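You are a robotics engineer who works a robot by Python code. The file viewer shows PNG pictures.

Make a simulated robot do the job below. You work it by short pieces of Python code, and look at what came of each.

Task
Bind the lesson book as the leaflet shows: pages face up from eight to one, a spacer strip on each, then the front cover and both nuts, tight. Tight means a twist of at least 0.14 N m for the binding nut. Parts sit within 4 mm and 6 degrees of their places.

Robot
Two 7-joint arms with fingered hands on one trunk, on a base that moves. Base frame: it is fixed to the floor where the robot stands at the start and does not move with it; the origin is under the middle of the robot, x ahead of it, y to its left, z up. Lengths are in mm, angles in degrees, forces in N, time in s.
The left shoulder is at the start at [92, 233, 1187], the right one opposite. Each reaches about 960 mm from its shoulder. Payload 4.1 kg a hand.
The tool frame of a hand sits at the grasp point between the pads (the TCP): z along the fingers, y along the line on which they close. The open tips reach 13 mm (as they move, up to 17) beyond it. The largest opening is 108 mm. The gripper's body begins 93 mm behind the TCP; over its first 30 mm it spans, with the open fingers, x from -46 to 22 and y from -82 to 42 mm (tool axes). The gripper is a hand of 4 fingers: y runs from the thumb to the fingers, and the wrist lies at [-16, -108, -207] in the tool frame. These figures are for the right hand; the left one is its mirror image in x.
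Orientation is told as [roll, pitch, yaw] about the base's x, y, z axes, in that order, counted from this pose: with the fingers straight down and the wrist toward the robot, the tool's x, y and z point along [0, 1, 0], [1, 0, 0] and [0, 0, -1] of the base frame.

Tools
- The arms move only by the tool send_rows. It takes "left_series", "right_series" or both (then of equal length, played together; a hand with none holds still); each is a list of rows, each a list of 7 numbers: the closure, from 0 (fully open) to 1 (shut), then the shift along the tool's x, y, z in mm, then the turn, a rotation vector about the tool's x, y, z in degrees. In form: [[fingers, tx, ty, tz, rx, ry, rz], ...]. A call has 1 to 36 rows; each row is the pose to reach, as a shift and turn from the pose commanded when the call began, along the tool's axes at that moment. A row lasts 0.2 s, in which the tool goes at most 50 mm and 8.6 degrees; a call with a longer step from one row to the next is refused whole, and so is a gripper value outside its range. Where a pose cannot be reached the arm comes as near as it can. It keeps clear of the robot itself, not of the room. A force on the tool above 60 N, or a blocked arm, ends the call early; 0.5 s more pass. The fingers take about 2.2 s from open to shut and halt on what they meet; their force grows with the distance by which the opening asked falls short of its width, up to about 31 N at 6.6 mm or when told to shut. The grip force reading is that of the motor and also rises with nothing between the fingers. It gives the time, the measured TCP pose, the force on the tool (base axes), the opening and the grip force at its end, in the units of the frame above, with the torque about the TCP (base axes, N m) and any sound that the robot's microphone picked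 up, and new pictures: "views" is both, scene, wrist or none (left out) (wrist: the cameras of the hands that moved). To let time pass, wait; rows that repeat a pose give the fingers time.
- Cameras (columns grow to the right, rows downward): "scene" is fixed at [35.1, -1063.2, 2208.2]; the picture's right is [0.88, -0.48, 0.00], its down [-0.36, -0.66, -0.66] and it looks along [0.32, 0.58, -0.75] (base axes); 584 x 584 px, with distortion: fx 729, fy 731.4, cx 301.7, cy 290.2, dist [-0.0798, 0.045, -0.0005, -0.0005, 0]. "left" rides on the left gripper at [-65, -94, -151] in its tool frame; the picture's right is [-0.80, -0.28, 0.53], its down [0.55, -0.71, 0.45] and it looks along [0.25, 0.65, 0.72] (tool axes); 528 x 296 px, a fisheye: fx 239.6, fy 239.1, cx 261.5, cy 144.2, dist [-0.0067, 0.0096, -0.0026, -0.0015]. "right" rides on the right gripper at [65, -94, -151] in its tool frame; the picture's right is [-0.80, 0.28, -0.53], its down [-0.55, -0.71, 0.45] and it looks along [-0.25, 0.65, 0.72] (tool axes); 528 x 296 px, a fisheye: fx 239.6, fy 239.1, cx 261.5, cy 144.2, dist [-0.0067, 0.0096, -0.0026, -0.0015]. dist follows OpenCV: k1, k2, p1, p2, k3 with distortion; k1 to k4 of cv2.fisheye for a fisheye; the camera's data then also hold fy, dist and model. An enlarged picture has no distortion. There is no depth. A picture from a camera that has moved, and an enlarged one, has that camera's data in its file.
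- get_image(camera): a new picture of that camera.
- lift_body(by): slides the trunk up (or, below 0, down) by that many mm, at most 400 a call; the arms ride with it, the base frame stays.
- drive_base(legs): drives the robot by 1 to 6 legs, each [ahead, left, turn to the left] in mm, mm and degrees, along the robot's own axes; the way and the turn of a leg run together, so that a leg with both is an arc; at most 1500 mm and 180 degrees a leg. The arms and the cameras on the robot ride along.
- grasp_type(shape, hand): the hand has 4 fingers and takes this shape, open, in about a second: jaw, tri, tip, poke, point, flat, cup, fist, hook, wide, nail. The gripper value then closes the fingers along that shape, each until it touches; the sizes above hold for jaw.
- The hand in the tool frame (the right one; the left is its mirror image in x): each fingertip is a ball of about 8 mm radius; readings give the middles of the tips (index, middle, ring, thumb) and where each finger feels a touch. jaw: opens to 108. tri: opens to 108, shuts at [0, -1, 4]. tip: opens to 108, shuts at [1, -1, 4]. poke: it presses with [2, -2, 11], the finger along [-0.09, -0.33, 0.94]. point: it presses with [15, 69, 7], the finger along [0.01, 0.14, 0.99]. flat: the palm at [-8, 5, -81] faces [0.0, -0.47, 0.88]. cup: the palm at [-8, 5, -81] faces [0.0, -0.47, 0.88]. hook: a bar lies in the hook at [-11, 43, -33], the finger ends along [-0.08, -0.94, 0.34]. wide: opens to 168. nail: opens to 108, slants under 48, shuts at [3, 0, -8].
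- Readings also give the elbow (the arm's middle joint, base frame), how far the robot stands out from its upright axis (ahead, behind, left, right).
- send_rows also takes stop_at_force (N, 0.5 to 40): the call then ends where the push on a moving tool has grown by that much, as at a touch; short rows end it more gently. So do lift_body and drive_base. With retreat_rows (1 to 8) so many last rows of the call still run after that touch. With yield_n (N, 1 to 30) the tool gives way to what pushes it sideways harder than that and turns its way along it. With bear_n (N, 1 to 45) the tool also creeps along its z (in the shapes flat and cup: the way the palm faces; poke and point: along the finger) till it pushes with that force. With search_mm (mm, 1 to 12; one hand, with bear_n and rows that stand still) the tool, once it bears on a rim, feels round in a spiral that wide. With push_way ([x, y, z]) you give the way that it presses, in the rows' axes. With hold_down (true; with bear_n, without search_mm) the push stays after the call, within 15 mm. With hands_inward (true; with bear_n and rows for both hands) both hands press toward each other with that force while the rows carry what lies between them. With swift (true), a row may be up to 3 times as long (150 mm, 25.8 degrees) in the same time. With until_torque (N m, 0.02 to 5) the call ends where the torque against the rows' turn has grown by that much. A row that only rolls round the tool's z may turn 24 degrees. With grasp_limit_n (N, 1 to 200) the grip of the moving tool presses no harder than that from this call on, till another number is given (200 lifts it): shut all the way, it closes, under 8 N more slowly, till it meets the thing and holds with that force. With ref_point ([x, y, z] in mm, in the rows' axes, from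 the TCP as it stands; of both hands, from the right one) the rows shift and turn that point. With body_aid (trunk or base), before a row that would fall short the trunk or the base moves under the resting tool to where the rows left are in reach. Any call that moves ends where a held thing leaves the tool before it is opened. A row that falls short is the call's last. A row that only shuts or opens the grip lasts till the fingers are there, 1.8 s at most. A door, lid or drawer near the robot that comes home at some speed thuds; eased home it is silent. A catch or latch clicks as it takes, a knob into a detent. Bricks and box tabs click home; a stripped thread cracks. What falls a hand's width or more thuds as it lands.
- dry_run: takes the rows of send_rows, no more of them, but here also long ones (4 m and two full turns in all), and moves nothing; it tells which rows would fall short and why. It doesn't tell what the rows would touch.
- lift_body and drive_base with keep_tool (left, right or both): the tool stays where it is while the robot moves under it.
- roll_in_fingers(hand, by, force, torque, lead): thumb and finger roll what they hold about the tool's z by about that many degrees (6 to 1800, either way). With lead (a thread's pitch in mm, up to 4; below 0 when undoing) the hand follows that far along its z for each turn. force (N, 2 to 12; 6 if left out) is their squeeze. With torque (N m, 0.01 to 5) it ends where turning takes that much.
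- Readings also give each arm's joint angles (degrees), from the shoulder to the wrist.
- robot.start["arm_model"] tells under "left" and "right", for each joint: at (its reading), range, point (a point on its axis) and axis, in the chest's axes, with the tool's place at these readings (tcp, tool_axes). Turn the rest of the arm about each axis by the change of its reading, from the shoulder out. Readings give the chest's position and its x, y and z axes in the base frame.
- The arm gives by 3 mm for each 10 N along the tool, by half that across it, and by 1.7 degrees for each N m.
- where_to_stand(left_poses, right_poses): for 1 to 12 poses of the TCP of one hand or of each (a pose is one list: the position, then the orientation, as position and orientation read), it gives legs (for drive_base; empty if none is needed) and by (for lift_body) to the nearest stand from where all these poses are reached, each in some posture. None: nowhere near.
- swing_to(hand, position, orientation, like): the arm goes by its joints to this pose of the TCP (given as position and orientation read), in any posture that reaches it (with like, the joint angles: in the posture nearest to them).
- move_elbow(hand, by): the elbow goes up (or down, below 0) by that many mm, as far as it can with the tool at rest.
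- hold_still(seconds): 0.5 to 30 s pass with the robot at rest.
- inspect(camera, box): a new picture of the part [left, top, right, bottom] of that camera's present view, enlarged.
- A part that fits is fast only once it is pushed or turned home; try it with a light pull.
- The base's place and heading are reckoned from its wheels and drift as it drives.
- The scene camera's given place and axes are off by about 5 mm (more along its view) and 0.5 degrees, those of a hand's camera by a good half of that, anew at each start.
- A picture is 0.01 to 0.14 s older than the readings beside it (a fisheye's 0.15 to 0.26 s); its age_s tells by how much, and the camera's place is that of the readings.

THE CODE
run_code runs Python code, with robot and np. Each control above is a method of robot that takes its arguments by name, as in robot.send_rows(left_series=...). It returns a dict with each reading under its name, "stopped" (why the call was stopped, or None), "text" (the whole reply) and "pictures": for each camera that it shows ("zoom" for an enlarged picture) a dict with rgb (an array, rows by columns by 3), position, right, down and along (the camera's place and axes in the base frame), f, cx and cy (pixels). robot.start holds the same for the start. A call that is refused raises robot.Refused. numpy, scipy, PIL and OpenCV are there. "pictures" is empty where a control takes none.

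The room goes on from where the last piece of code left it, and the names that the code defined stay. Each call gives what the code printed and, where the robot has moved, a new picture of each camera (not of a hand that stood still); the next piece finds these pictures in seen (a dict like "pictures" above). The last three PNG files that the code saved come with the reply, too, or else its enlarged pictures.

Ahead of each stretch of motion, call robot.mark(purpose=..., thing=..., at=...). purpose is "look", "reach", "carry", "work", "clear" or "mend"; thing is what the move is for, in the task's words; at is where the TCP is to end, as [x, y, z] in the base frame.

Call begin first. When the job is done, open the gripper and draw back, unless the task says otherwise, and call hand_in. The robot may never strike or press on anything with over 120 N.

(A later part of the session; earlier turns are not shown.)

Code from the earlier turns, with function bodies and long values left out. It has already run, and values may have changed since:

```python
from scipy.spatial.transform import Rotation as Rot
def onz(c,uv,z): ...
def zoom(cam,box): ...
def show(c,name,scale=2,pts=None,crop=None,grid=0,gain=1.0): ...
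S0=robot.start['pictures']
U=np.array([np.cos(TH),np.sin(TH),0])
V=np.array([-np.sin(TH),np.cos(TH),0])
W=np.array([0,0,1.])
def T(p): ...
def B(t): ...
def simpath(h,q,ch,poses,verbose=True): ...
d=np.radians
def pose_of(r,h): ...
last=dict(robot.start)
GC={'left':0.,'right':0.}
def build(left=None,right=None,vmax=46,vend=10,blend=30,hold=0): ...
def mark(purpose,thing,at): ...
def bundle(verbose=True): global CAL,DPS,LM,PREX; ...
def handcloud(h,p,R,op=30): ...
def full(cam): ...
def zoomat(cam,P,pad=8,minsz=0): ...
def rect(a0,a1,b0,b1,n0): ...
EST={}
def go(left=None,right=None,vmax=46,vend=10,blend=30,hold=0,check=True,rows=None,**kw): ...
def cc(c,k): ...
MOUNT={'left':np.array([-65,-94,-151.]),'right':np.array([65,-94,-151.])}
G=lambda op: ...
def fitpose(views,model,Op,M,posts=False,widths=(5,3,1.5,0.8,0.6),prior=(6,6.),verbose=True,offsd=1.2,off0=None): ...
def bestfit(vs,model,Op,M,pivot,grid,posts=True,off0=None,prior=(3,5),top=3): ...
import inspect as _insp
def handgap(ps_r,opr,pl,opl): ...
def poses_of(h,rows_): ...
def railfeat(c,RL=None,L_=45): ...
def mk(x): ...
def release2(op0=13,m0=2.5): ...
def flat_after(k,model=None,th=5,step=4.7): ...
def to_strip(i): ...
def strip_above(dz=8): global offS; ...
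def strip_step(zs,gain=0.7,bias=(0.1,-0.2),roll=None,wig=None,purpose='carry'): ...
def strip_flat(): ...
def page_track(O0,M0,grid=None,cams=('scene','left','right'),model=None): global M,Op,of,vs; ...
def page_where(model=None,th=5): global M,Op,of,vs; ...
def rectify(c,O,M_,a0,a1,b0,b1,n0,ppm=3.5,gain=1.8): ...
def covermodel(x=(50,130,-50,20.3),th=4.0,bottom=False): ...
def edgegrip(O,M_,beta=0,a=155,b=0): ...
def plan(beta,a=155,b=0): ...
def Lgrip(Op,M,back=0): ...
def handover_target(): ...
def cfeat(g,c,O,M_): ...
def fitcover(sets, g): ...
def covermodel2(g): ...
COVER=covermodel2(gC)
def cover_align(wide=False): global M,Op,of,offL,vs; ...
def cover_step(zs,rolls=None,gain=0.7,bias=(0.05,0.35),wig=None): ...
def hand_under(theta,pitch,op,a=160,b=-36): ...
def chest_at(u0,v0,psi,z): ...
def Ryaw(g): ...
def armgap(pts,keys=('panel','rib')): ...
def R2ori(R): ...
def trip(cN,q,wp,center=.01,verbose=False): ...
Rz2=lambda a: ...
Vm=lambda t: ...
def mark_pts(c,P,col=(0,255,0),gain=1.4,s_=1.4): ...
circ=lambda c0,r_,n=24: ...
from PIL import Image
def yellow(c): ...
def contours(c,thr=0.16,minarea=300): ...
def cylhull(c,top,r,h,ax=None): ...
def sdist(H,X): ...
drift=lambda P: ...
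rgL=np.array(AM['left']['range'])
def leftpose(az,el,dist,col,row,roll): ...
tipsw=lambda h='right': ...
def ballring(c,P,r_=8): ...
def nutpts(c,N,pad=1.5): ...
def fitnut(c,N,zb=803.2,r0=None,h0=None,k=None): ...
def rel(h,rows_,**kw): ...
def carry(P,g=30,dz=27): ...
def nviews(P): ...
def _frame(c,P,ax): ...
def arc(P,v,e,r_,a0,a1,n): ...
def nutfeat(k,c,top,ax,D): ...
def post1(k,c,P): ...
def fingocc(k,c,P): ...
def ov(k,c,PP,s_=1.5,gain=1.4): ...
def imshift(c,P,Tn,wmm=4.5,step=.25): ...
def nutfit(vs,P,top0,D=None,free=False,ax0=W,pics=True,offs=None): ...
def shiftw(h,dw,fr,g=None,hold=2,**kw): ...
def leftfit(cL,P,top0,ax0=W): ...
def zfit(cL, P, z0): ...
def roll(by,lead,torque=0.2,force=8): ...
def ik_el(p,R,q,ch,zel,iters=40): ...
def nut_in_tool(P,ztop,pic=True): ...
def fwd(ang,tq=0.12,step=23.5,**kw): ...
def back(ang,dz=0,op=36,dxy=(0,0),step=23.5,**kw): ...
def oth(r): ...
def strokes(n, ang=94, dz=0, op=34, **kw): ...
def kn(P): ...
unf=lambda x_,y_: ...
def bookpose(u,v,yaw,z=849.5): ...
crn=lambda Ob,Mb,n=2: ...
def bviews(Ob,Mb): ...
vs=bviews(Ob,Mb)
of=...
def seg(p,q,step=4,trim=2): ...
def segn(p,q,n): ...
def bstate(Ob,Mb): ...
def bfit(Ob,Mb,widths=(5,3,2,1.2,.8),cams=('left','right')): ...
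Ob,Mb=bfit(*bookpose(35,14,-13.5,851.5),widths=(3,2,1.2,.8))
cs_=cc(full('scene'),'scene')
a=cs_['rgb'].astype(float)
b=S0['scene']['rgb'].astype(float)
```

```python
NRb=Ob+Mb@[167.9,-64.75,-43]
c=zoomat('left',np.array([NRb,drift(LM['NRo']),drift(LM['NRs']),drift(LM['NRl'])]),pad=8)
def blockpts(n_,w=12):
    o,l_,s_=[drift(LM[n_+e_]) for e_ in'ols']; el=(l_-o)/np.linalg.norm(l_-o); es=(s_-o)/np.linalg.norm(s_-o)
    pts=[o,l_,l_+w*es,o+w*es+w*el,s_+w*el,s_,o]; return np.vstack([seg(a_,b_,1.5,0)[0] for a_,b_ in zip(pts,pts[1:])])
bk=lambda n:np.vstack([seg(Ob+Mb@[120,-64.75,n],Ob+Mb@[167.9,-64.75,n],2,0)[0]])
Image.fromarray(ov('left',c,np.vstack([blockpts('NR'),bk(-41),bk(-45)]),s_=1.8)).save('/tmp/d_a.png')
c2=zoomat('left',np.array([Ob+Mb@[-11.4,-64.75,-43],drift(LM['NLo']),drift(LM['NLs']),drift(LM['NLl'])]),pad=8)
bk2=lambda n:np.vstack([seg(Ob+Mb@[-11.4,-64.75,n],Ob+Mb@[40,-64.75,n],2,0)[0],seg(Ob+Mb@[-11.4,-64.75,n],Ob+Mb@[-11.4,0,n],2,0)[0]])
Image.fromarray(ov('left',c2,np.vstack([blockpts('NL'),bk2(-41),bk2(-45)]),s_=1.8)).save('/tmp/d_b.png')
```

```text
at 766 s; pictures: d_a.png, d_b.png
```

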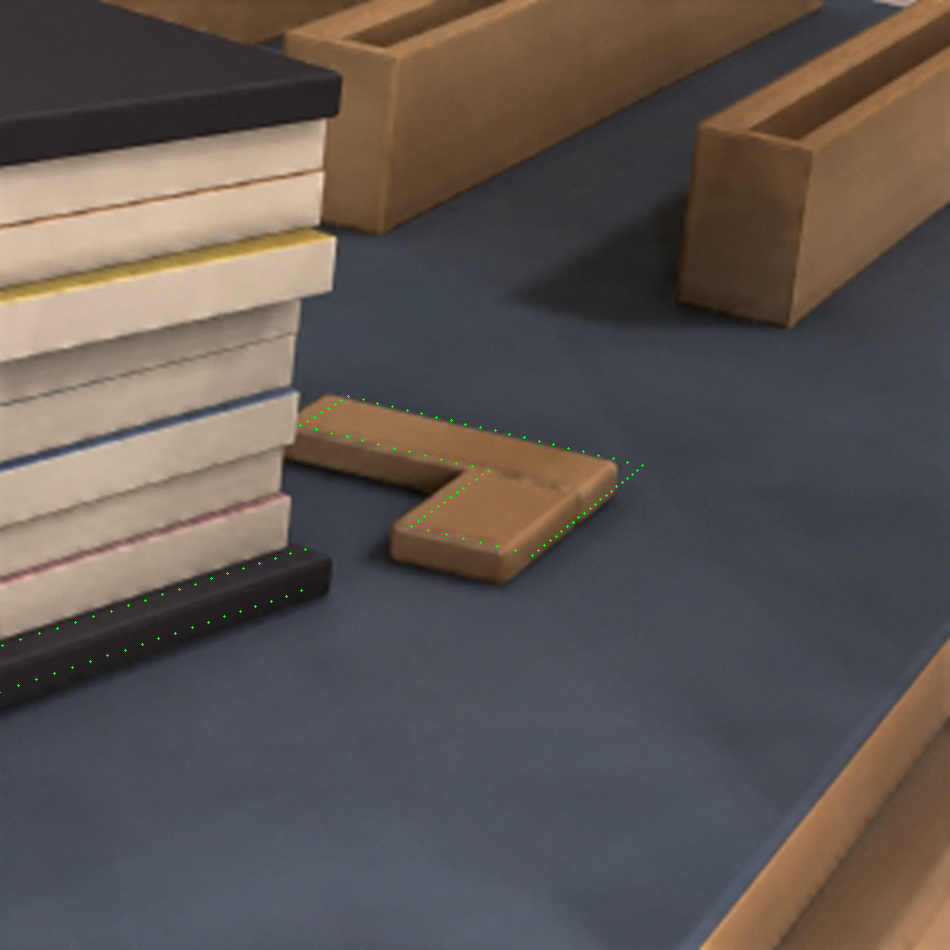

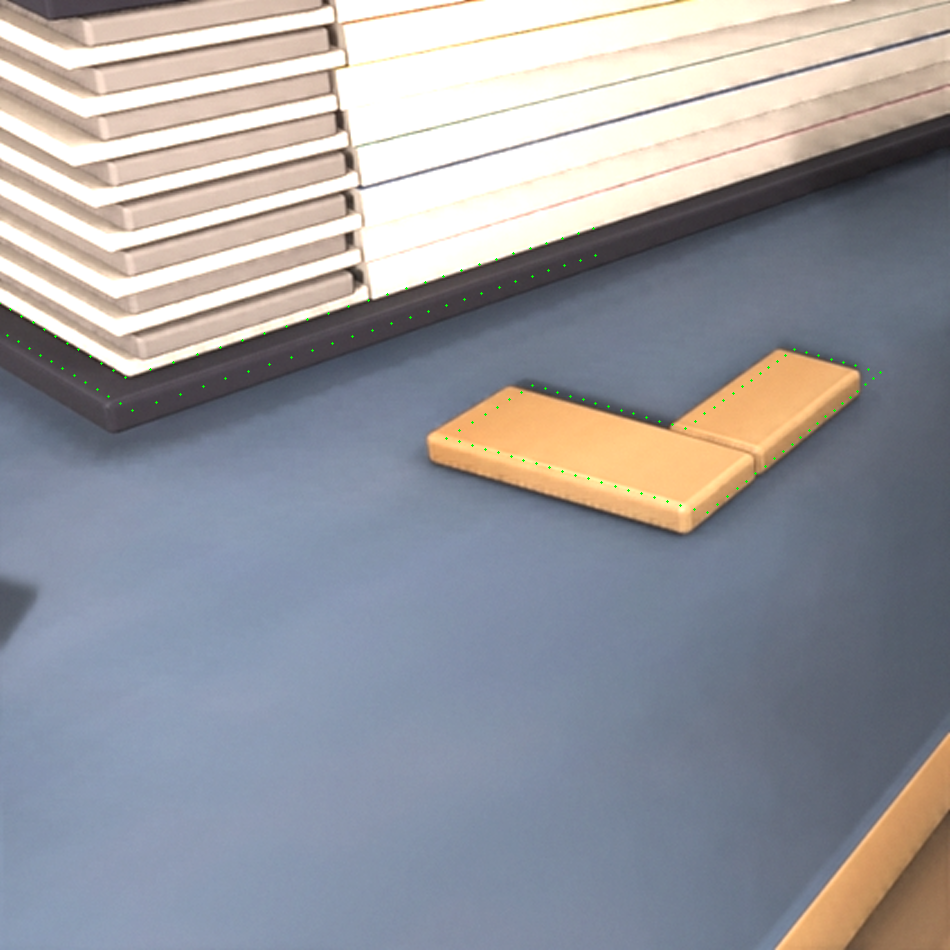

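```python
pk=lambda c,x_,y_,z:T(onz(c,(527-((x_+.5)/1.8-.5),527-((y_+.5)/1.8-.5)),z)).round(1)
print('NR short leg inner end',pk(c,392,560,803.2),'outer end',pk(c,507,583,803.2),'inner corner',pk(c,428,492,803.2),'long leg inner',pk(c,286,460,803.2))
print('book NR bottom corner',pk(c,329,595,803.2),'edge',pk(c,0,712,803.9))
print('NL long leg outer end',pk(c2,429,461,803.2),'outer corner',pk(c2,685,534,803.2),'top inner end',pk(c2,513,386,806),'top inner corner',pk(c2,672,428,806),'short inner end',pk(c2,781,349,806))
for z in(806,807,808): print('book NL bottom corner',z,pk(c2,112,433,z))
```

```text
NR short leg inner end [ -70.3 -145.9  803.2] outer end [ -81.2 -147.2  803.2] inner corner [ -65.8 -165.8  803.2] long leg inner [ -51.1 -165.2  803.2]
book NR bottom corner [ -69.3 -134.   803.2] edge [-59.4 -92.2 803.9]
NL long leg outer end [-50.7  31.8 803.2] outer corner [-81.8  31.5 803.2] top inner end [-50.4  19.7 806. ] top inner corner [-70.6  19.1 806. ] short inner end [-70.4  -0.5 806. ]
book NL bottom corner 806 [-24.7  43.4 806. ]
book NL bottom corner 807 [-26.   44.3 807. ]
book NL bottom corner 808 [-27.4  45.3 808. ]
at 766 s; pictures: none, as the robot has not moved
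```

```python
n1t=Ob+Mb@[0,-40,15.5]; n1r=nut_in_tool(n1t,n1t[2],pic=False); print(T(n1t))
EST.pop('right',None); mark('mend','lesson book',n1r)
g=G(42)
r=go(right=[(g,n1r+[0,0,17],Ryaw(45))],vmax=30,vend=8,hold=3,views='wrist'); print(oth(r),r['right_fingertips'],T(r['right_elbow']).round())
n1r=nut_in_tool(n1r,n1t[2])
```

```text
nut top T [ -3.6  22.8 868. ] in tool [46.59  2.35 17.81] good 57 92
[ -4.01  23.17 868.05]
t 767.9 rows 10 stopped None []
right T [ -4.5  23.4 886.8] ori [-0.5, 0.0, 68.4] F [0.0, 0.7, -0.4] tq [-0.02, 0.01, -0.03] open 43.1 grip 0.1 q [ 22  26 -49 120   2 -93  58]
[] [[9.1, 28.2, 4.0], [-9.7, 28.0, 4.1], [-27.2, -8.0, -60.3], [-1.9, -28.5, 1.4]] [ -42. -381.  969.]
nut top T [ -3.1  22.6 868. ] in tool [-1.4   0.39 18.76] good 51 86
at 768 s; pictures: scene, right, d_b.png
```

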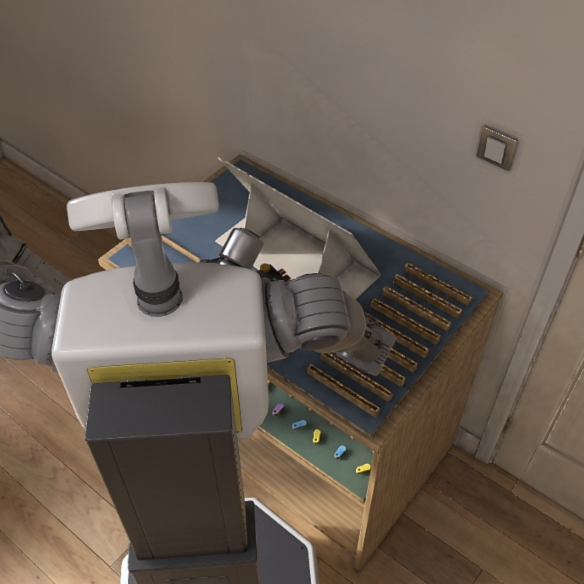

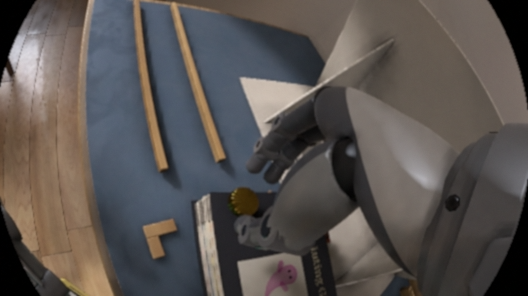

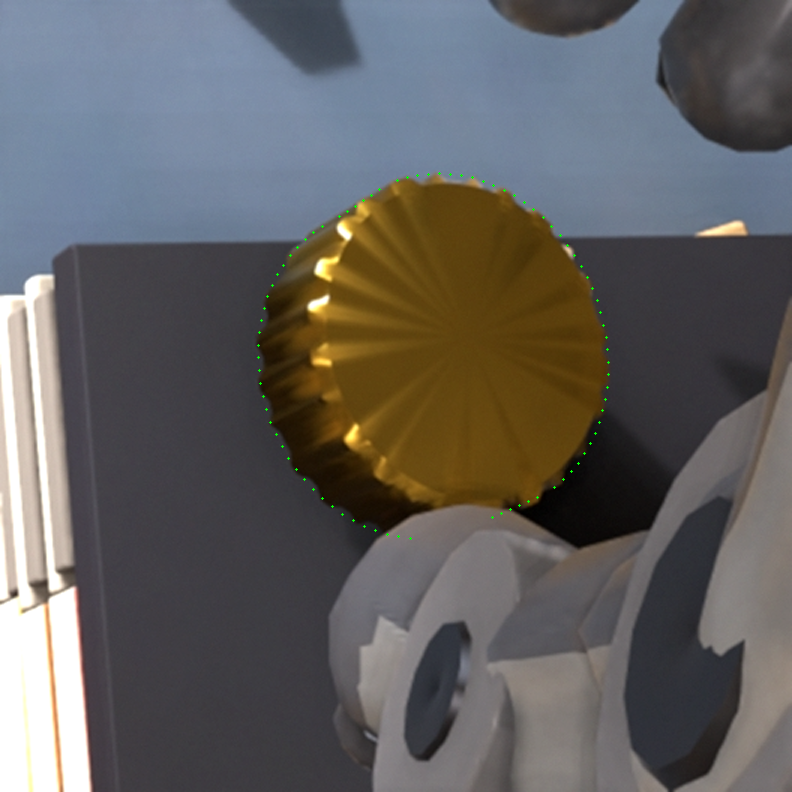

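```python
g=GC['right']
r=rel('right',[[g,-.4,-.3,9,0,0,0],[g,-.5,-.4,15,0,0,0],[g,-.5,-.4,18,0,0,0],[1,-.5,-.4,18,0,0,0]],grasp_limit_n=15,views='none'); print(oth(r))
def lz(P,pad=20): return zoomat('left',np.array([P-[0,0,15],P]),pad=pad)['rgb'][::-1,::-1]
show(lz(n1t,26),'/tmp/d_a.png',1.5,gain=1.6)
```

```text
t 770.5 stopped None ['right_touch: [[4.7, 10.7, 4.3], [-8.5, 10.8, 3.3], -, [-0.9, -12.6, 3.1]]']
right T [ -3.4  23.  868.4] ori [-0.5, 0.0, 68.5] F [0.4, 0.0, -0.9] tq [-0.01, -0.03, 0.01] open 20.6 grip 11.0 q [ 21  26 -49 118   1 -90  58]
[[9.3, 16.7, 4.5], [-10.2, 16.1, 3.4], [-26.7, -8.4, -61.9], [-0.6, -19.2, 3.6]]
[]
at 770 s; pictures: scene, right, d_a.png
```

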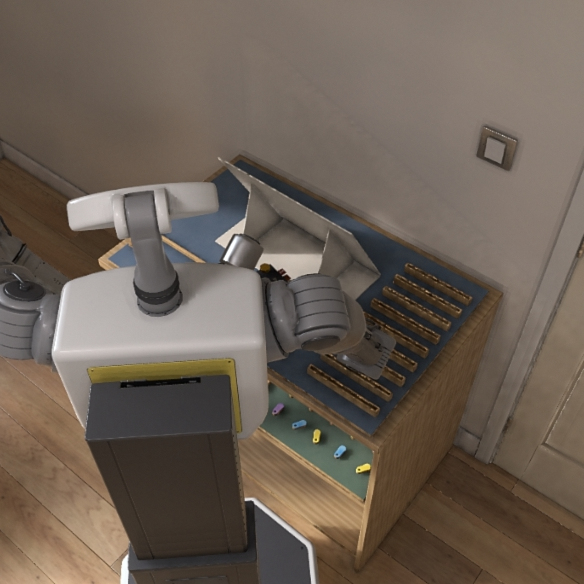

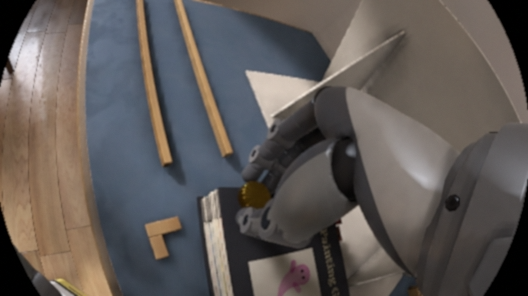

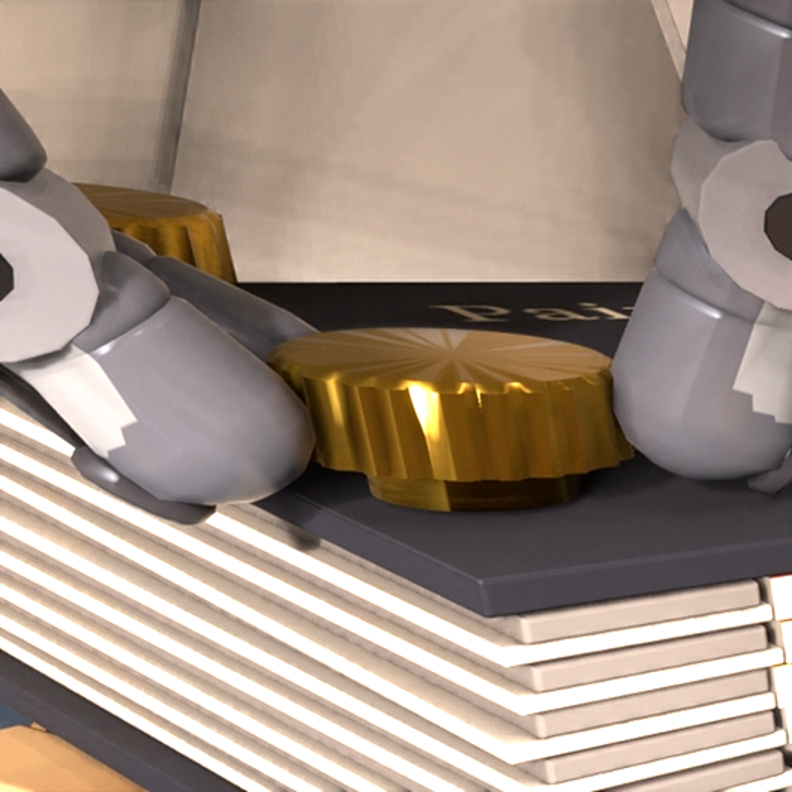

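```python
def dragrows(steps,hold=2):
    R=pose_of(last,'right')[1]; rows_=[[1,*(R.T@(du*U+dv*V+dz*W)),0,0,a_] for du,dv,dz,a_ in steps]; return rows_+[rows_[-1]]*hold
r=rel('right',dragrows([(0,0,3,0),(-1.5,-2,3,-8),(-4.5,-4.5,3,-13),(-7.6,-6.6,3,-17)]),views='none'); print(oth(r),r.get('right_mean force'))
Ob,Mb=bfit(*bookpose(28,9.5,-10.5,854),widths=(4,3,2,1.2,.8))
c=zoomat('left',np.array([NRb,drift(LM['NRo']),drift(LM['NRs']),drift(LM['NRl'])]),pad=8)
show(c['rgb'][::-1,::-1],'/tmp/d_c.png',1.8,gain=1.6)
```

```text
t 772.2 stopped None ['right_touch: [[7.4, 13.6, 5.1], [-6.8, 11.2, 4.1], -, [0.1, -11.0, 1.4]]']
right T [-12.   16.8 869.4] ori [-0.2, 0.1, 85.3] F [-3.5, 2.7, -3.3] tq [0.03, 0.01, -0.02] open 19.2 grip 14.8 q [ 21  32 -50 122  11 -80  46]
[[10.2, 17.2, 4.0], [-10.2, 16.1, 3.4], [-28.1, -4.3, -71.0], [0.1, -16.2, 3.2]]
[] [-2.62, 2.55, -2.94]
 fit: l 29/75 r 70/80 | move [-1.  -1.6 -0.3] [-0.5  0.4 -0.3] sd [0.94 0.86 0.87] off {'l': [-0.7, -0.6, 1.2], 'r': [0.7, 0.6, -1.2]}
book [ 26.6  10.8 853.7] yaw -10.8 normal u,v 0.4 -0.5 corners [[-34.9, 34.2, 856.3], [92.3, 9.9, 855.2], [58.6, -166.2, 853.9], [-68.5, -141.9, 855.0]]
at 772 s; pictures: scene, right, d_a.png, d_b.png, d_c.png
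```

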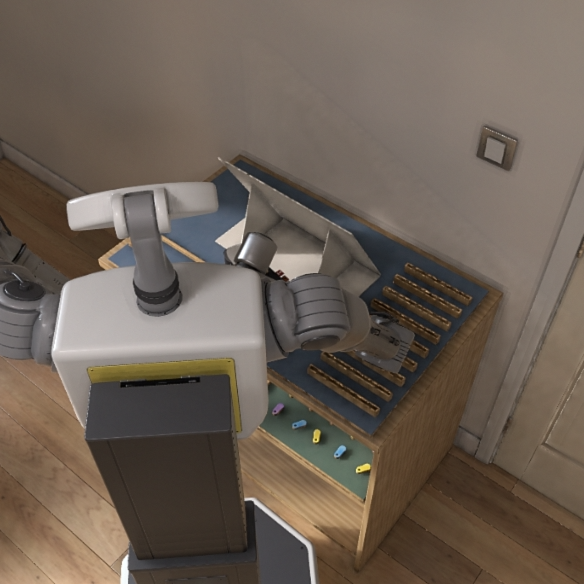

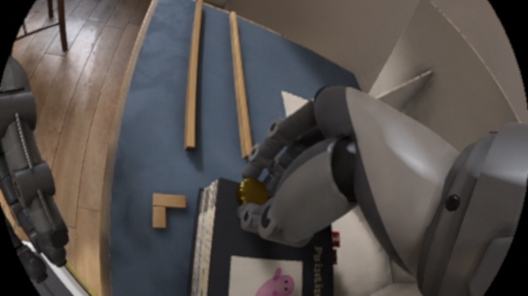

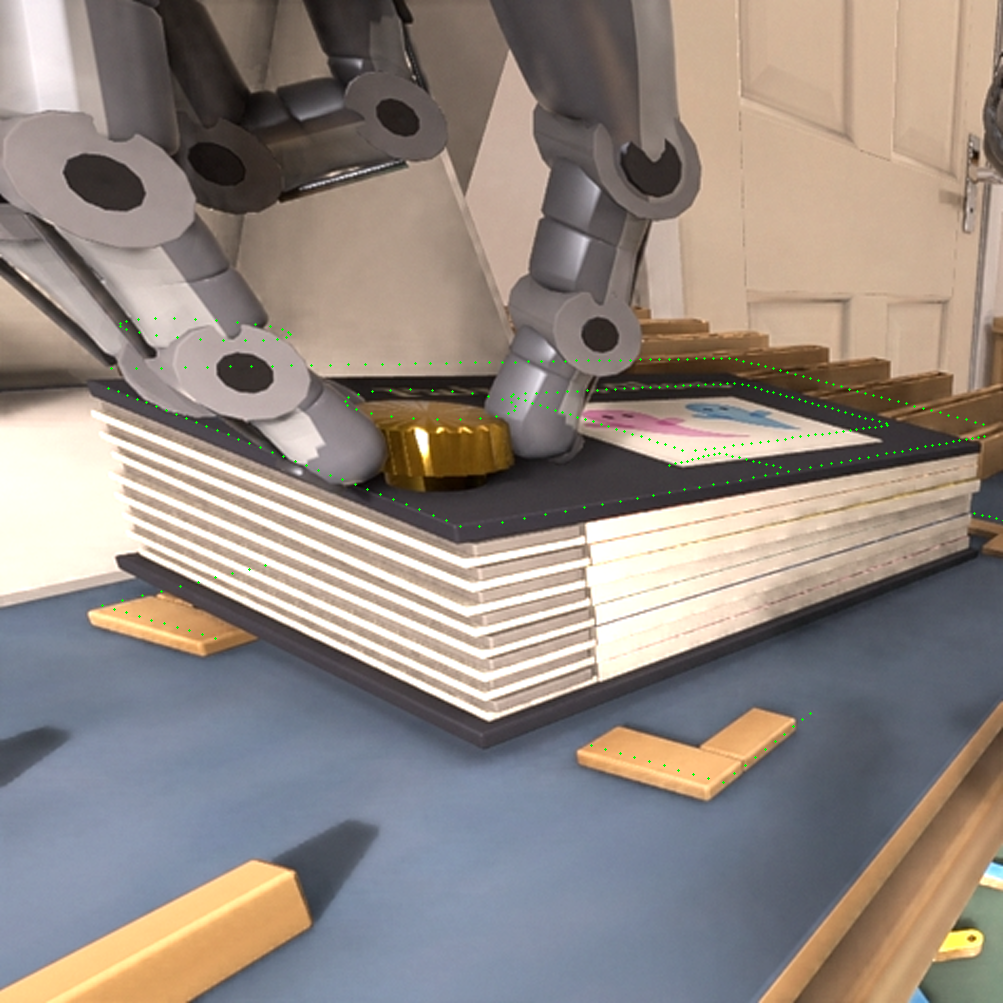

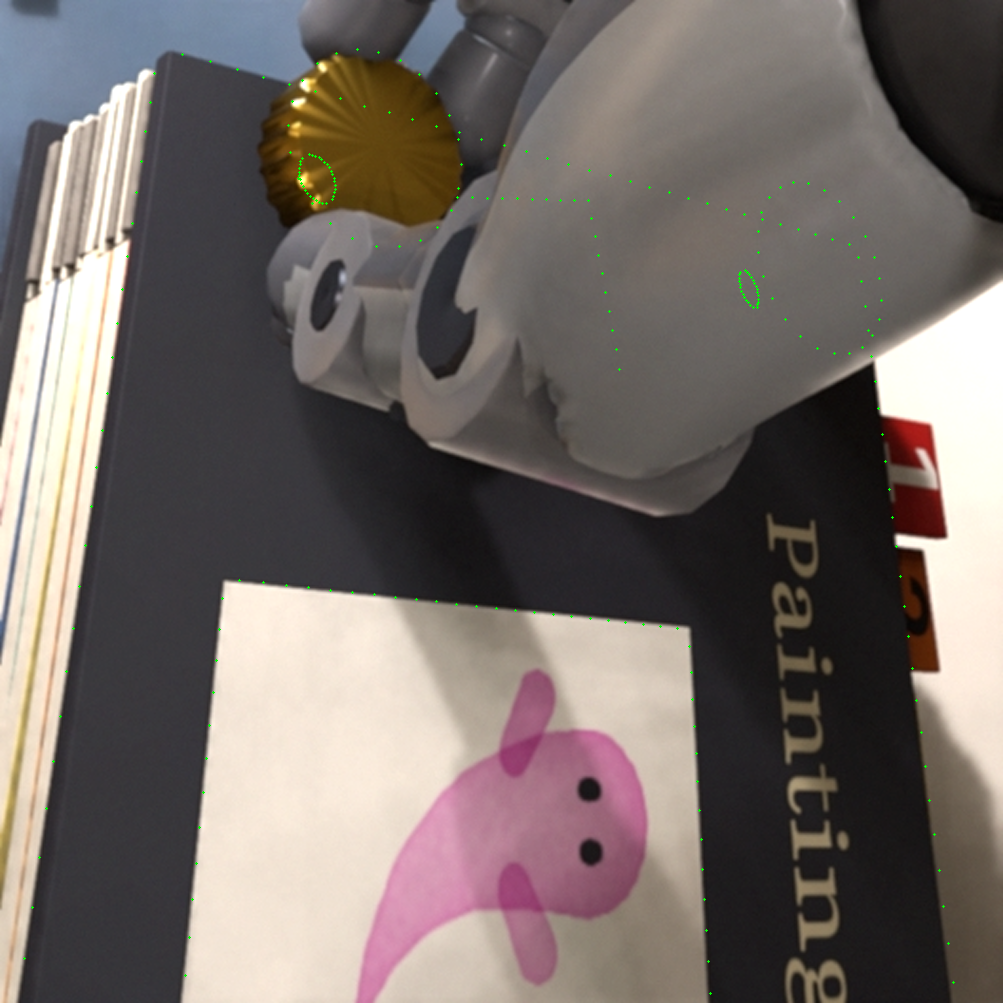

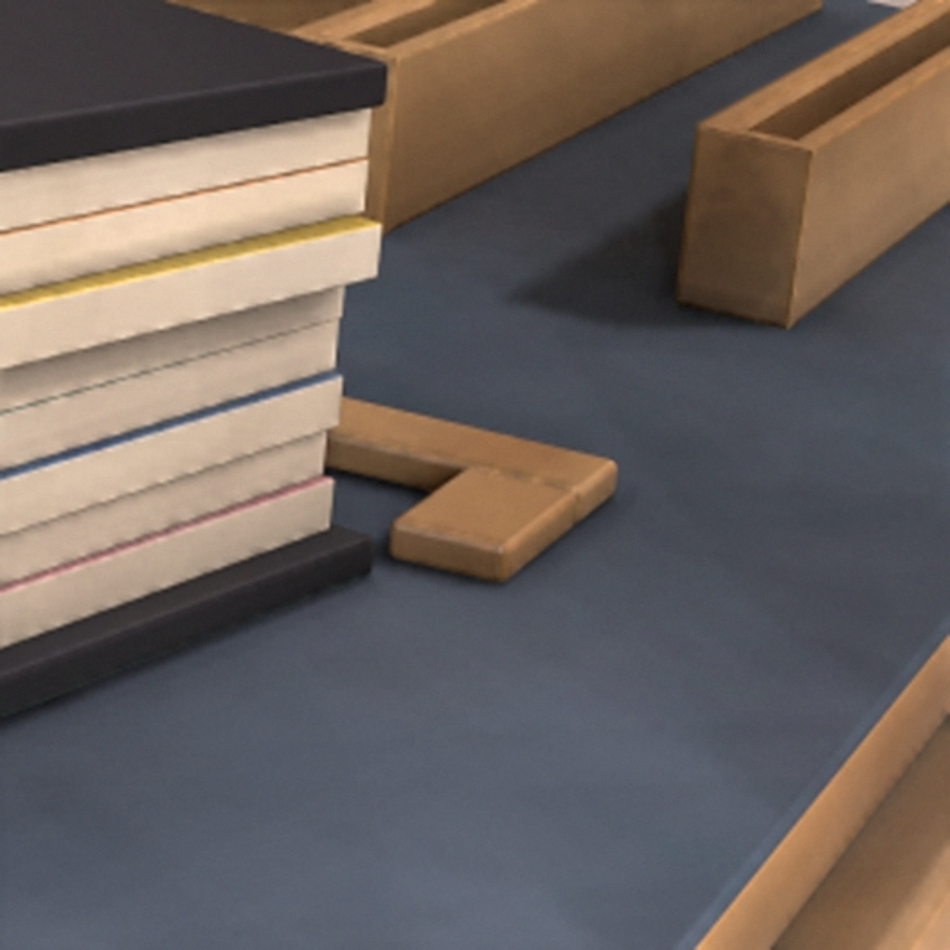

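```python
print('NR corner',pk(c,371,575,803.2),'edge',pk(c,0,722,804.2))
Ob,Mb=bfit(*bookpose(26.6,10.8,-10.8,852.5),widths=(3,2,1.2,.8)) if False else (Ob,Mb)
Ob,Mb=bookpose(26.6,10.8,-10.8,852.5); Mb=Rot.from_rotvec(Mb[:,1]*d(1.5)*np.sign(np.cross(Mb[:,1],Mb[:,0])[2])*-1).as_matrix()@Mb; bstate(Ob,Mb)
pL,RL_=pose_of(last,'left'); print('left axes in T',np.round(np.array([U,V,W])@RL_,2))
tipL=np.array(last['left_fingertips'][0]); ch=(np.array(last['chest position']),np.array(last['chest axes']).T); qL=np.array(last['left_joint angles'])
def bookgap(cl,r_):
    X=(cl-Ob)@Mb; dd=np.maximum(np.maximum(np.array([-12,-65,-46])-X,X-np.array([168,65,2])),0); return np.linalg.norm(dd,axis=1)-r_
tgt=Ob+Mb@[148,-64.75-7.3,0]; tgt[2]=843; print(T(tgt))
for psi in(0,15,30,45):
  for phi in(0,12,24):
    zt=RL_[:,2]*[1,1,0]; zt/=np.linalg.norm(zt); R_=Rot.from_euler('z',psi,degrees=True).as_matrix()@Rot.from_rotvec(np.cross(W,zt)*d(phi)).as_matrix()@RL_
    p_=tgt-R_@tipL; cl,r_=handcloud('left',p_,R_,22); q,w=simpath('left',qL,ch,[('v',p_,R_)],verbose=False); bg=bookgap(cl,r_)
    print(psi,phi,'minz',round((cl[:,2]-r_).min()),'gapR',handgap([pose_of(last,'right')],22,(p_,R_),22),'book',np.sort(bg)[:4].round(),np.argsort(bg)[:4],q.round(),round(w,1),round(np.minimum(q-rgL[:,0],rgL[:,1]-q).min()),'cam',T(p_+R_@MOUNT['left']).round())
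```

```text
NR corner [ -71.3 -138.5  803.2] edge [-61.7 -87.4 804.2]
book [ 26.6  10.8 852.5] yaw -10.8 normal u,v -0.3 -1.5 corners [[-34.9, 34.1, 854.8], [92.3, 9.8, 854.8], [58.7, -166.3, 850.1], [-68.5, -142.0, 850.1]]
left axes in T [[-0.61 -0.37  0.7 ]
 [-0.59 -0.37 -0.72]
 [ 0.53 -0.85  0.01]]
[ -71.9  -121.03  843.  ]
0 0 minz 811 gapR [46.] book [-0. 10. 15. 20.] [12  6 13 18] [  66.   28. -115.  103.   21.    9. -113.] 0.0 32 cam [-104.   66.  908.]
0 12 minz 820 gapR [5.] book [-0.  8. 17. 20.] [12  6 13 18] [  77.   24. -122.  107.   28.    1. -107.] 0.0 25 cam [-92.  54. 939.]
0 24 minz 830 gapR [-30.] book [-0.  6. 18. 18.] [12  6  0 18] [  90.   17. -128.  109.   39.   -1. -101.] 0.0 19 cam [-76.  37. 966.]
15 0 minz 811 gapR [55.] book [ 0.  6. 16. 18.] [12  6 13  0] [  48.   32. -100.  111.   18.  -12. -117.] 0.0 33 cam [-152.   51.  908.]
15 12 minz 820 gapR [15.] book [ 0.  4. 16. 18.] [12  6  0 13] [  60.   29. -106.  114.   26.  -21. -109.] 0.0 30 cam [-137.   43.  939.]
15 24 minz 830 gapR [-22.] book [-0.  2. 13. 18.] [12  6  0 18] [  73.   24. -112.  116.   38.  -25. -102.] 0.0 28 cam [-117.   31.  966.]
30 0 minz 811 gapR [72.] book [ 0.  2. 14. 15.] [12  6  0 13] [  30.   28.  -87.  114.    6.  -29. -114.] 0.0 30 cam [-193.   25.  908.]
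30 12 minz 820 gapR [33.] book [ 0.  0. 12. 16.] [ 6 12  0  7] [  44.   27.  -94.  118.   14.  -39. -103.] 0.0 26 cam [-177.   20.  939.]
30 24 minz 830 gapR [-2.] book [-2.  0. 10. 16.] [ 6 12  0  7] [  58.   24. -100.  119.   29.  -45.  -95.] 0.0 25 cam [-155.   14.  966.]
45 0 minz 811 gapR [91.] book [-2.  1. 11. 11.] [ 6 12  0  7] [  17.   21.  -81.  113.  -11.  -40. -107.] 0.0 31 cam [-227.  -12.  908.]
45 12 minz 820 gapR [57.] book [-3.  1. 10. 11.] [ 6 12  0  7] [ 31.  21. -88. 118.   2. -53. -97.] 0.0 26 cam [-210.  -12.  939.]
45 24 minz 830 gapR [22.] book [-5.  1.  9. 10.] [ 6 12  0  7] [ 45.  20. -93. 119.  18. -60. -87.] 0.0 25 cam [-187.  -12.  966.]
at 772 s; pictures: none, as the robot has not moved
```

```python
def rfit(Ob,Mb):
    c=zoomat('right',crn(Ob,Mb),pad=5); O2,M2,of=fitpose([('right',c)],COVER,Ob,Mb,widths=(4,2.5,1.5,.8),prior=(4,2),offsd=.05); bstate(O2,M2)
    Pw,Tw=railfeat(c,L_=150); return O2,M2,c
O_a,M_a,c_a=rfit(Ob,Mb)
ct=Ob+Mb@[148,-64.75-7.3,0]; ct[2]=846.5; nrm=Mb[:,1]*[1,1,0]
pL,RL_=pose_of(last,'left'); EST.pop('left',None); pLview=(pL,RL_)
wl=[(GC['left'],ct-14*nrm+8*V-RL_@tipL+[0,0,3],RL_),(GC['left'],ct-4*nrm-RL_@tipL,RL_)]
rows=build(wl,None,36,5,12,2); pl=poses_of('left',rows['left_series'])
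print([round(bookgap(*handcloud('left',p_,R_,22)).min()) for p_,R_ in pl],[int(handgap([pose_of(last,'right')],22,x_,22)[0]) for x_ in pl])
mark('mend','lesson book',wl[-1][1])
r=go(rows=rows,views='wrist'); print(oth(r),r.get('left_touch'),r['right_contact_force'])
print('tip',T(tipsw('left')[0]).round(1),'want',T(ct).round(1))
show(zoom('left',[200,90,340,230])['rgb'][::-1,::-1],'/tmp/d_a.png',1.7,gain=1.6)
```

```text
fit: r 70/79 | move [-0.7  0.7  0.6] [-0.   0.   0.3] sd [0.19 0.13 0.38] off {'r': [0.0, 0.0, 0.0]}
book [ 27.4  11.4 853.2] yaw -10.5 normal u,v -0.3 -1.5 corners [[-34.2, 34.3, 855.5], [93.2, 10.8, 855.4], [60.6, -165.5, 850.6], [-66.7, -141.9, 850.7]]
[86, 61, 36, 18, 7, 4, 4, 4] [90, 80, 69, 62, 51, 47, 47, 47]
t 774.3 rows 8 stopped None ['right_touch: [[6.5, 13.2, 3.6], [-7.8, 10.9, 3.7], -, [0.8, -11.3, 3.1]]']
left T [ -77.2 -115.6  867.5] ori [90.9, 58.1, -111.4] F [-0.1, 0.0, -0.1] tq [0.0, -0.01, 0.02] open 21.8 grip 0.1 q [  66   30 -115  106   27    7 -120]
[] None [-3.9, 3.2, -2.5]
tip [ -75.5 -121.   846.5] want [ -71.9 -121.   846.5]
at 774 s; pictures: scene, left, d_a.png
```

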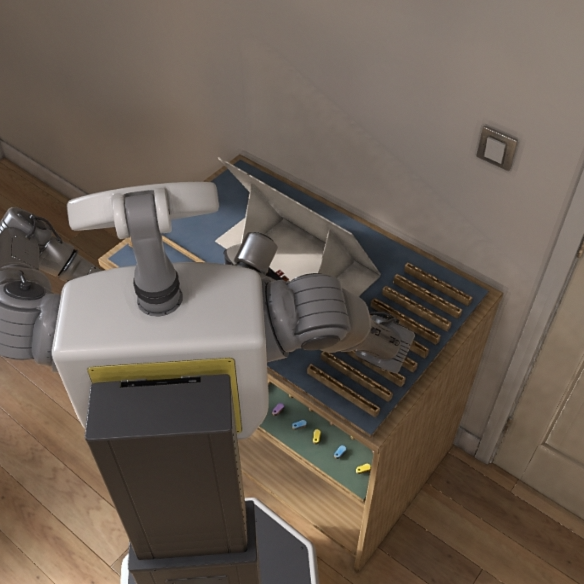

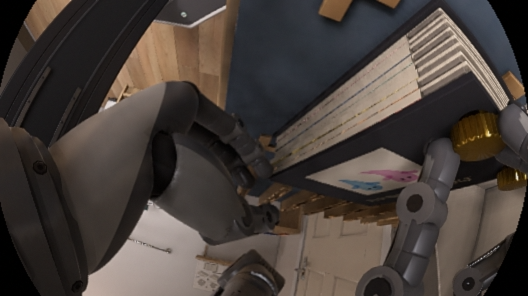

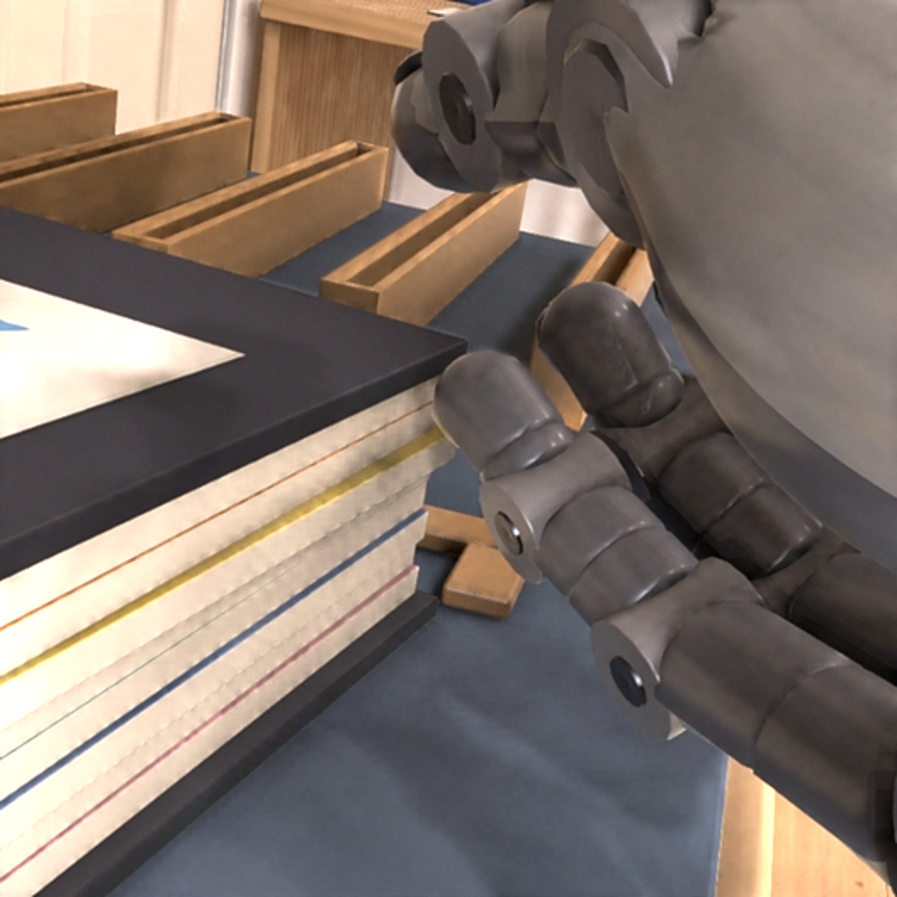

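```python
def nrview(name='a'):
    c=zoomat('left',np.array([B([-60,-125,803]),B([-82,-180,806]),B([-60,-140,852]),B([-82,-147,803])]),pad=4); show(c['rgb'][::-1,::-1],f'/tmp/d_{name}.png',1.8,gain=1.7); return c
c_0=nrview('a')
r=shiftw('left',9*nrm,[(.35,0),(.62,0),(.85,0),(1,0)],hold=2,stop_at_force=5,views='none'); print(oth(r),r.get('left_touch'),r.get('left_mean force'),r['right_contact_force'])
c_1=nrview('b'); O_b,M_b,c_b=rfit(O_a,M_a)
```

```text
t 776.0 stopped stopped in row 6 (left hand): the force on the tool changed by as much as was asked; the commanded pose now lies on the row's line, as far along as the tool got ['left_touch: [[-13.3, 20.2, 12.1], -, -, -]', 'right_touch: [[7.3, 11.6, 3.6], [-7.5, 9.4, 3.7], -, [0.7, -12.1, 3.0]]']
left T [ -69.  -117.9  868.6] ori [90.7, 58.1, -111.6] F [-1.5, 0.2, -0.4] tq [0.01, 0.01, -0.04] open 24.1 grip 0.1 q [  67   28 -115  105   28    7 -119]
[[-9.0, 19.8, 3.8], [9.5, 18.8, 5.3], [26.5, 19.0, 0.1], [1.5, -19.4, 3.3]]
["stopped in row 6 (left hand): the force on the tool changed by as much as was asked; the commanded pose now lies on the row's line, as far along as the tool got"] [[-13.3, 20.2, 12.1], None, None, None] [-3.53, -0.05, 0.6] [-2.0, 0.9, -0.7]
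 fit: r 66/71 | move [-0.2  0.7 -0.3] [-0.  -0.1  1.4] sd [0.2  0.13 0.39] off {'r': [0.0, 0.0, -0.0]}
book [ 28.2  11.4 852.8] yaw -9.1 normal u,v -0.2 -1.4 corners [[-33.9, 32.9, 855.1], [93.9, 12.4, 855.1], [65.5, -164.6, 850.6], [-62.3, -144.1, 850.7]]
at 776 s; pictures: scene, left, d_a.png, d_b.png
```

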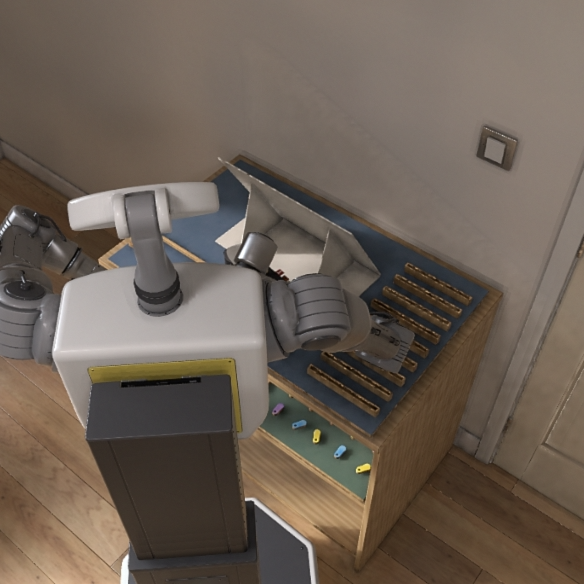

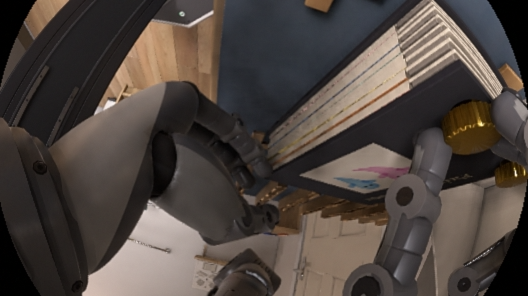

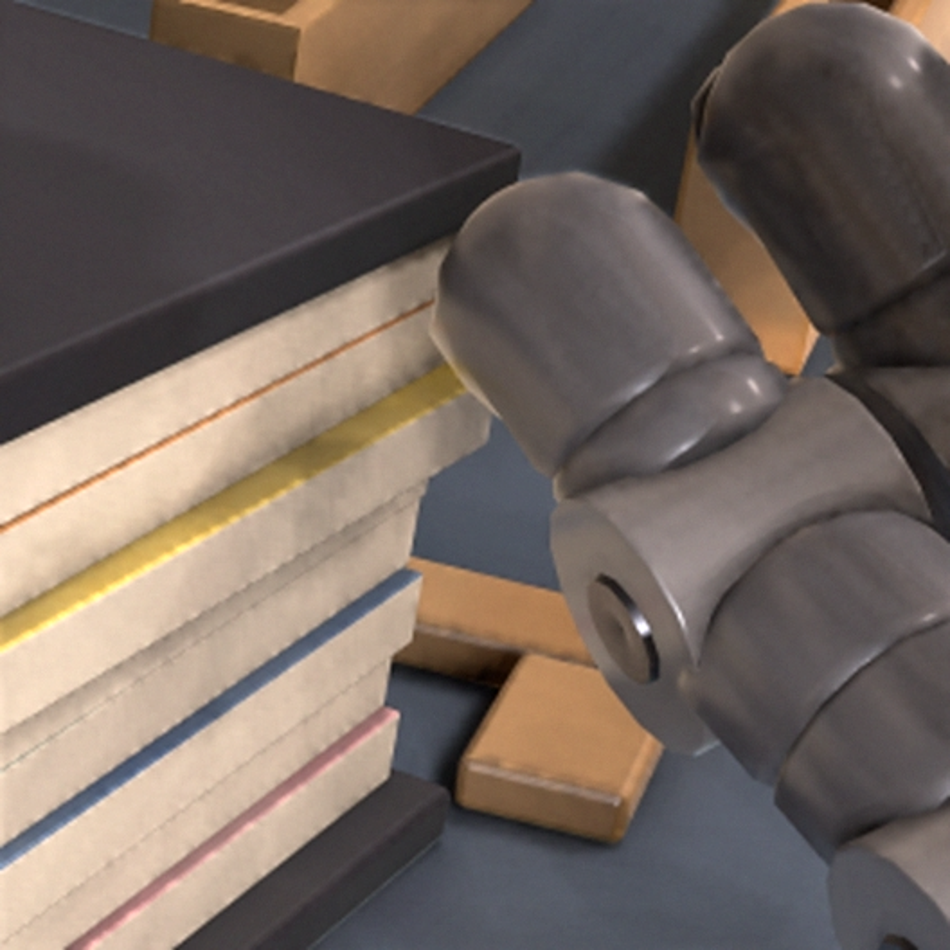

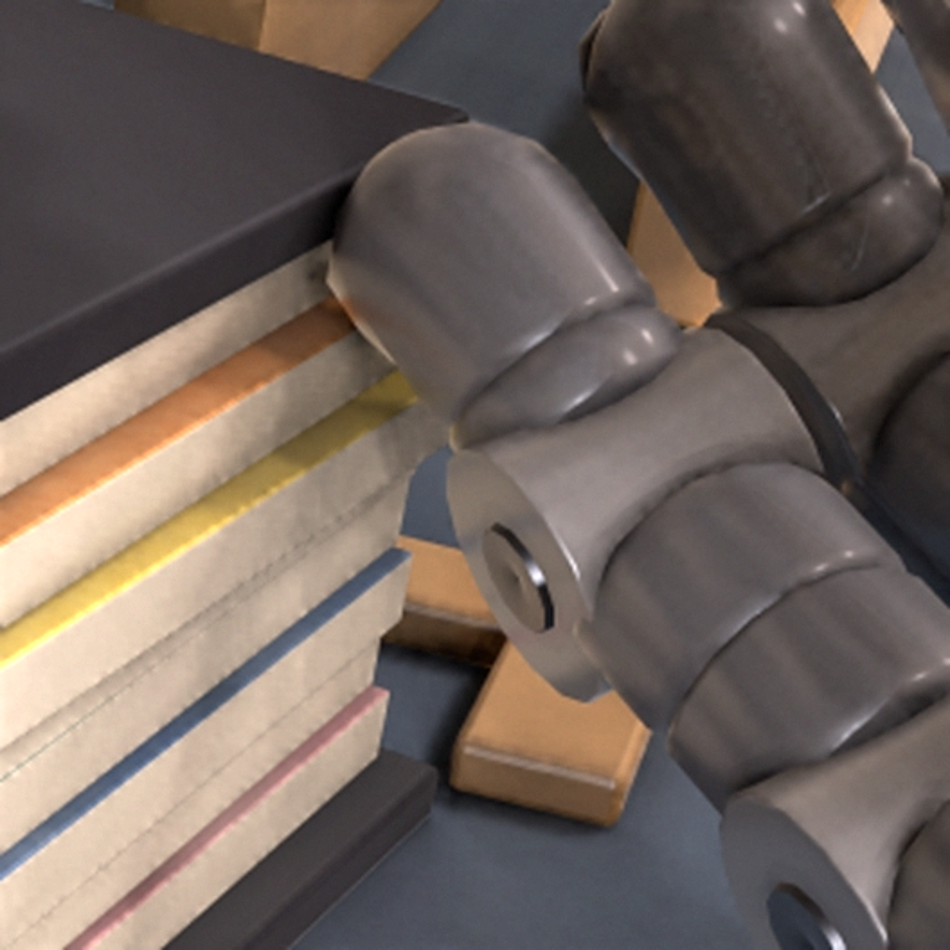

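```python
r=rel('right',dragrows([(-3.4,-1.1,.5,-1),(-7.4,-2.6,.7,-2.2),(-11,-4,.7,-3.3),(-13.4,-5,.7,-4)]),stop_at_force=7,views='none'); print(oth(r),r.get('right_mean force'),'left',r.get('left_mean force'),r['left_contact_force'])
c_1=nrview('a'); O_b,M_b,c_b=rfit(*bookpose(15,9,-5.3,853))
show(full('left')['rgb'][::-1,::-1],'/tmp/d_b.png',2.2,gain=1.3)
```

```text
t 777.6 stopped stopped in row 5 (right hand): the force on the tool changed by as much as was asked; the commanded pose now lies on the row's line, as far along as the tool got ['left_touch: [[-13.4, 20.9, 13.5], -, -, -]', 'right_touch: [[6.7, 13.1, 3.9], [-6.9, 10.8, 5.1], -, [0.6, -10.9, 2.3]]']
right T [-20.8  14.1 869.1] ori [-0.4, 0.1, 88.7] F [-1.8, 3.9, -1.3] tq [0.03, -0.01, 0.03] open 18.2 grip 15.1 q [ 21  33 -50 123  12 -79  44]
[[10.9, 16.3, 3.8], [-10.2, 15.2, 5.5], [-28.1, -4.3, -71.0], [-0.2, -16.6, 2.8]]
["stopped in row 5 (right hand): the force on the tool changed by as much as was asked; the commanded pose now lies on the row's line, as far along as the tool got"] None left None [-1.2, -0.8, 0.4]
 fit: r 45/79 | move [-3.5  1.9 -5.6] [-1.4 -5.1 -0.2] sd [0.25 0.22 0.38] off {'r': [0.0, 0.0, -0.0]}
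book [ 17.   11.8 847.1] yaw -5.6 normal u,v 1.8 5.0 corners [[-46.3, 29.6, 849.6], [82.6, 17.0, 846.5], [65.6, -160.8, 862.6], [-63.3, -148.2, 865.7]]
at 778 s; pictures: scene, right, d_a.png, d_b.png
```

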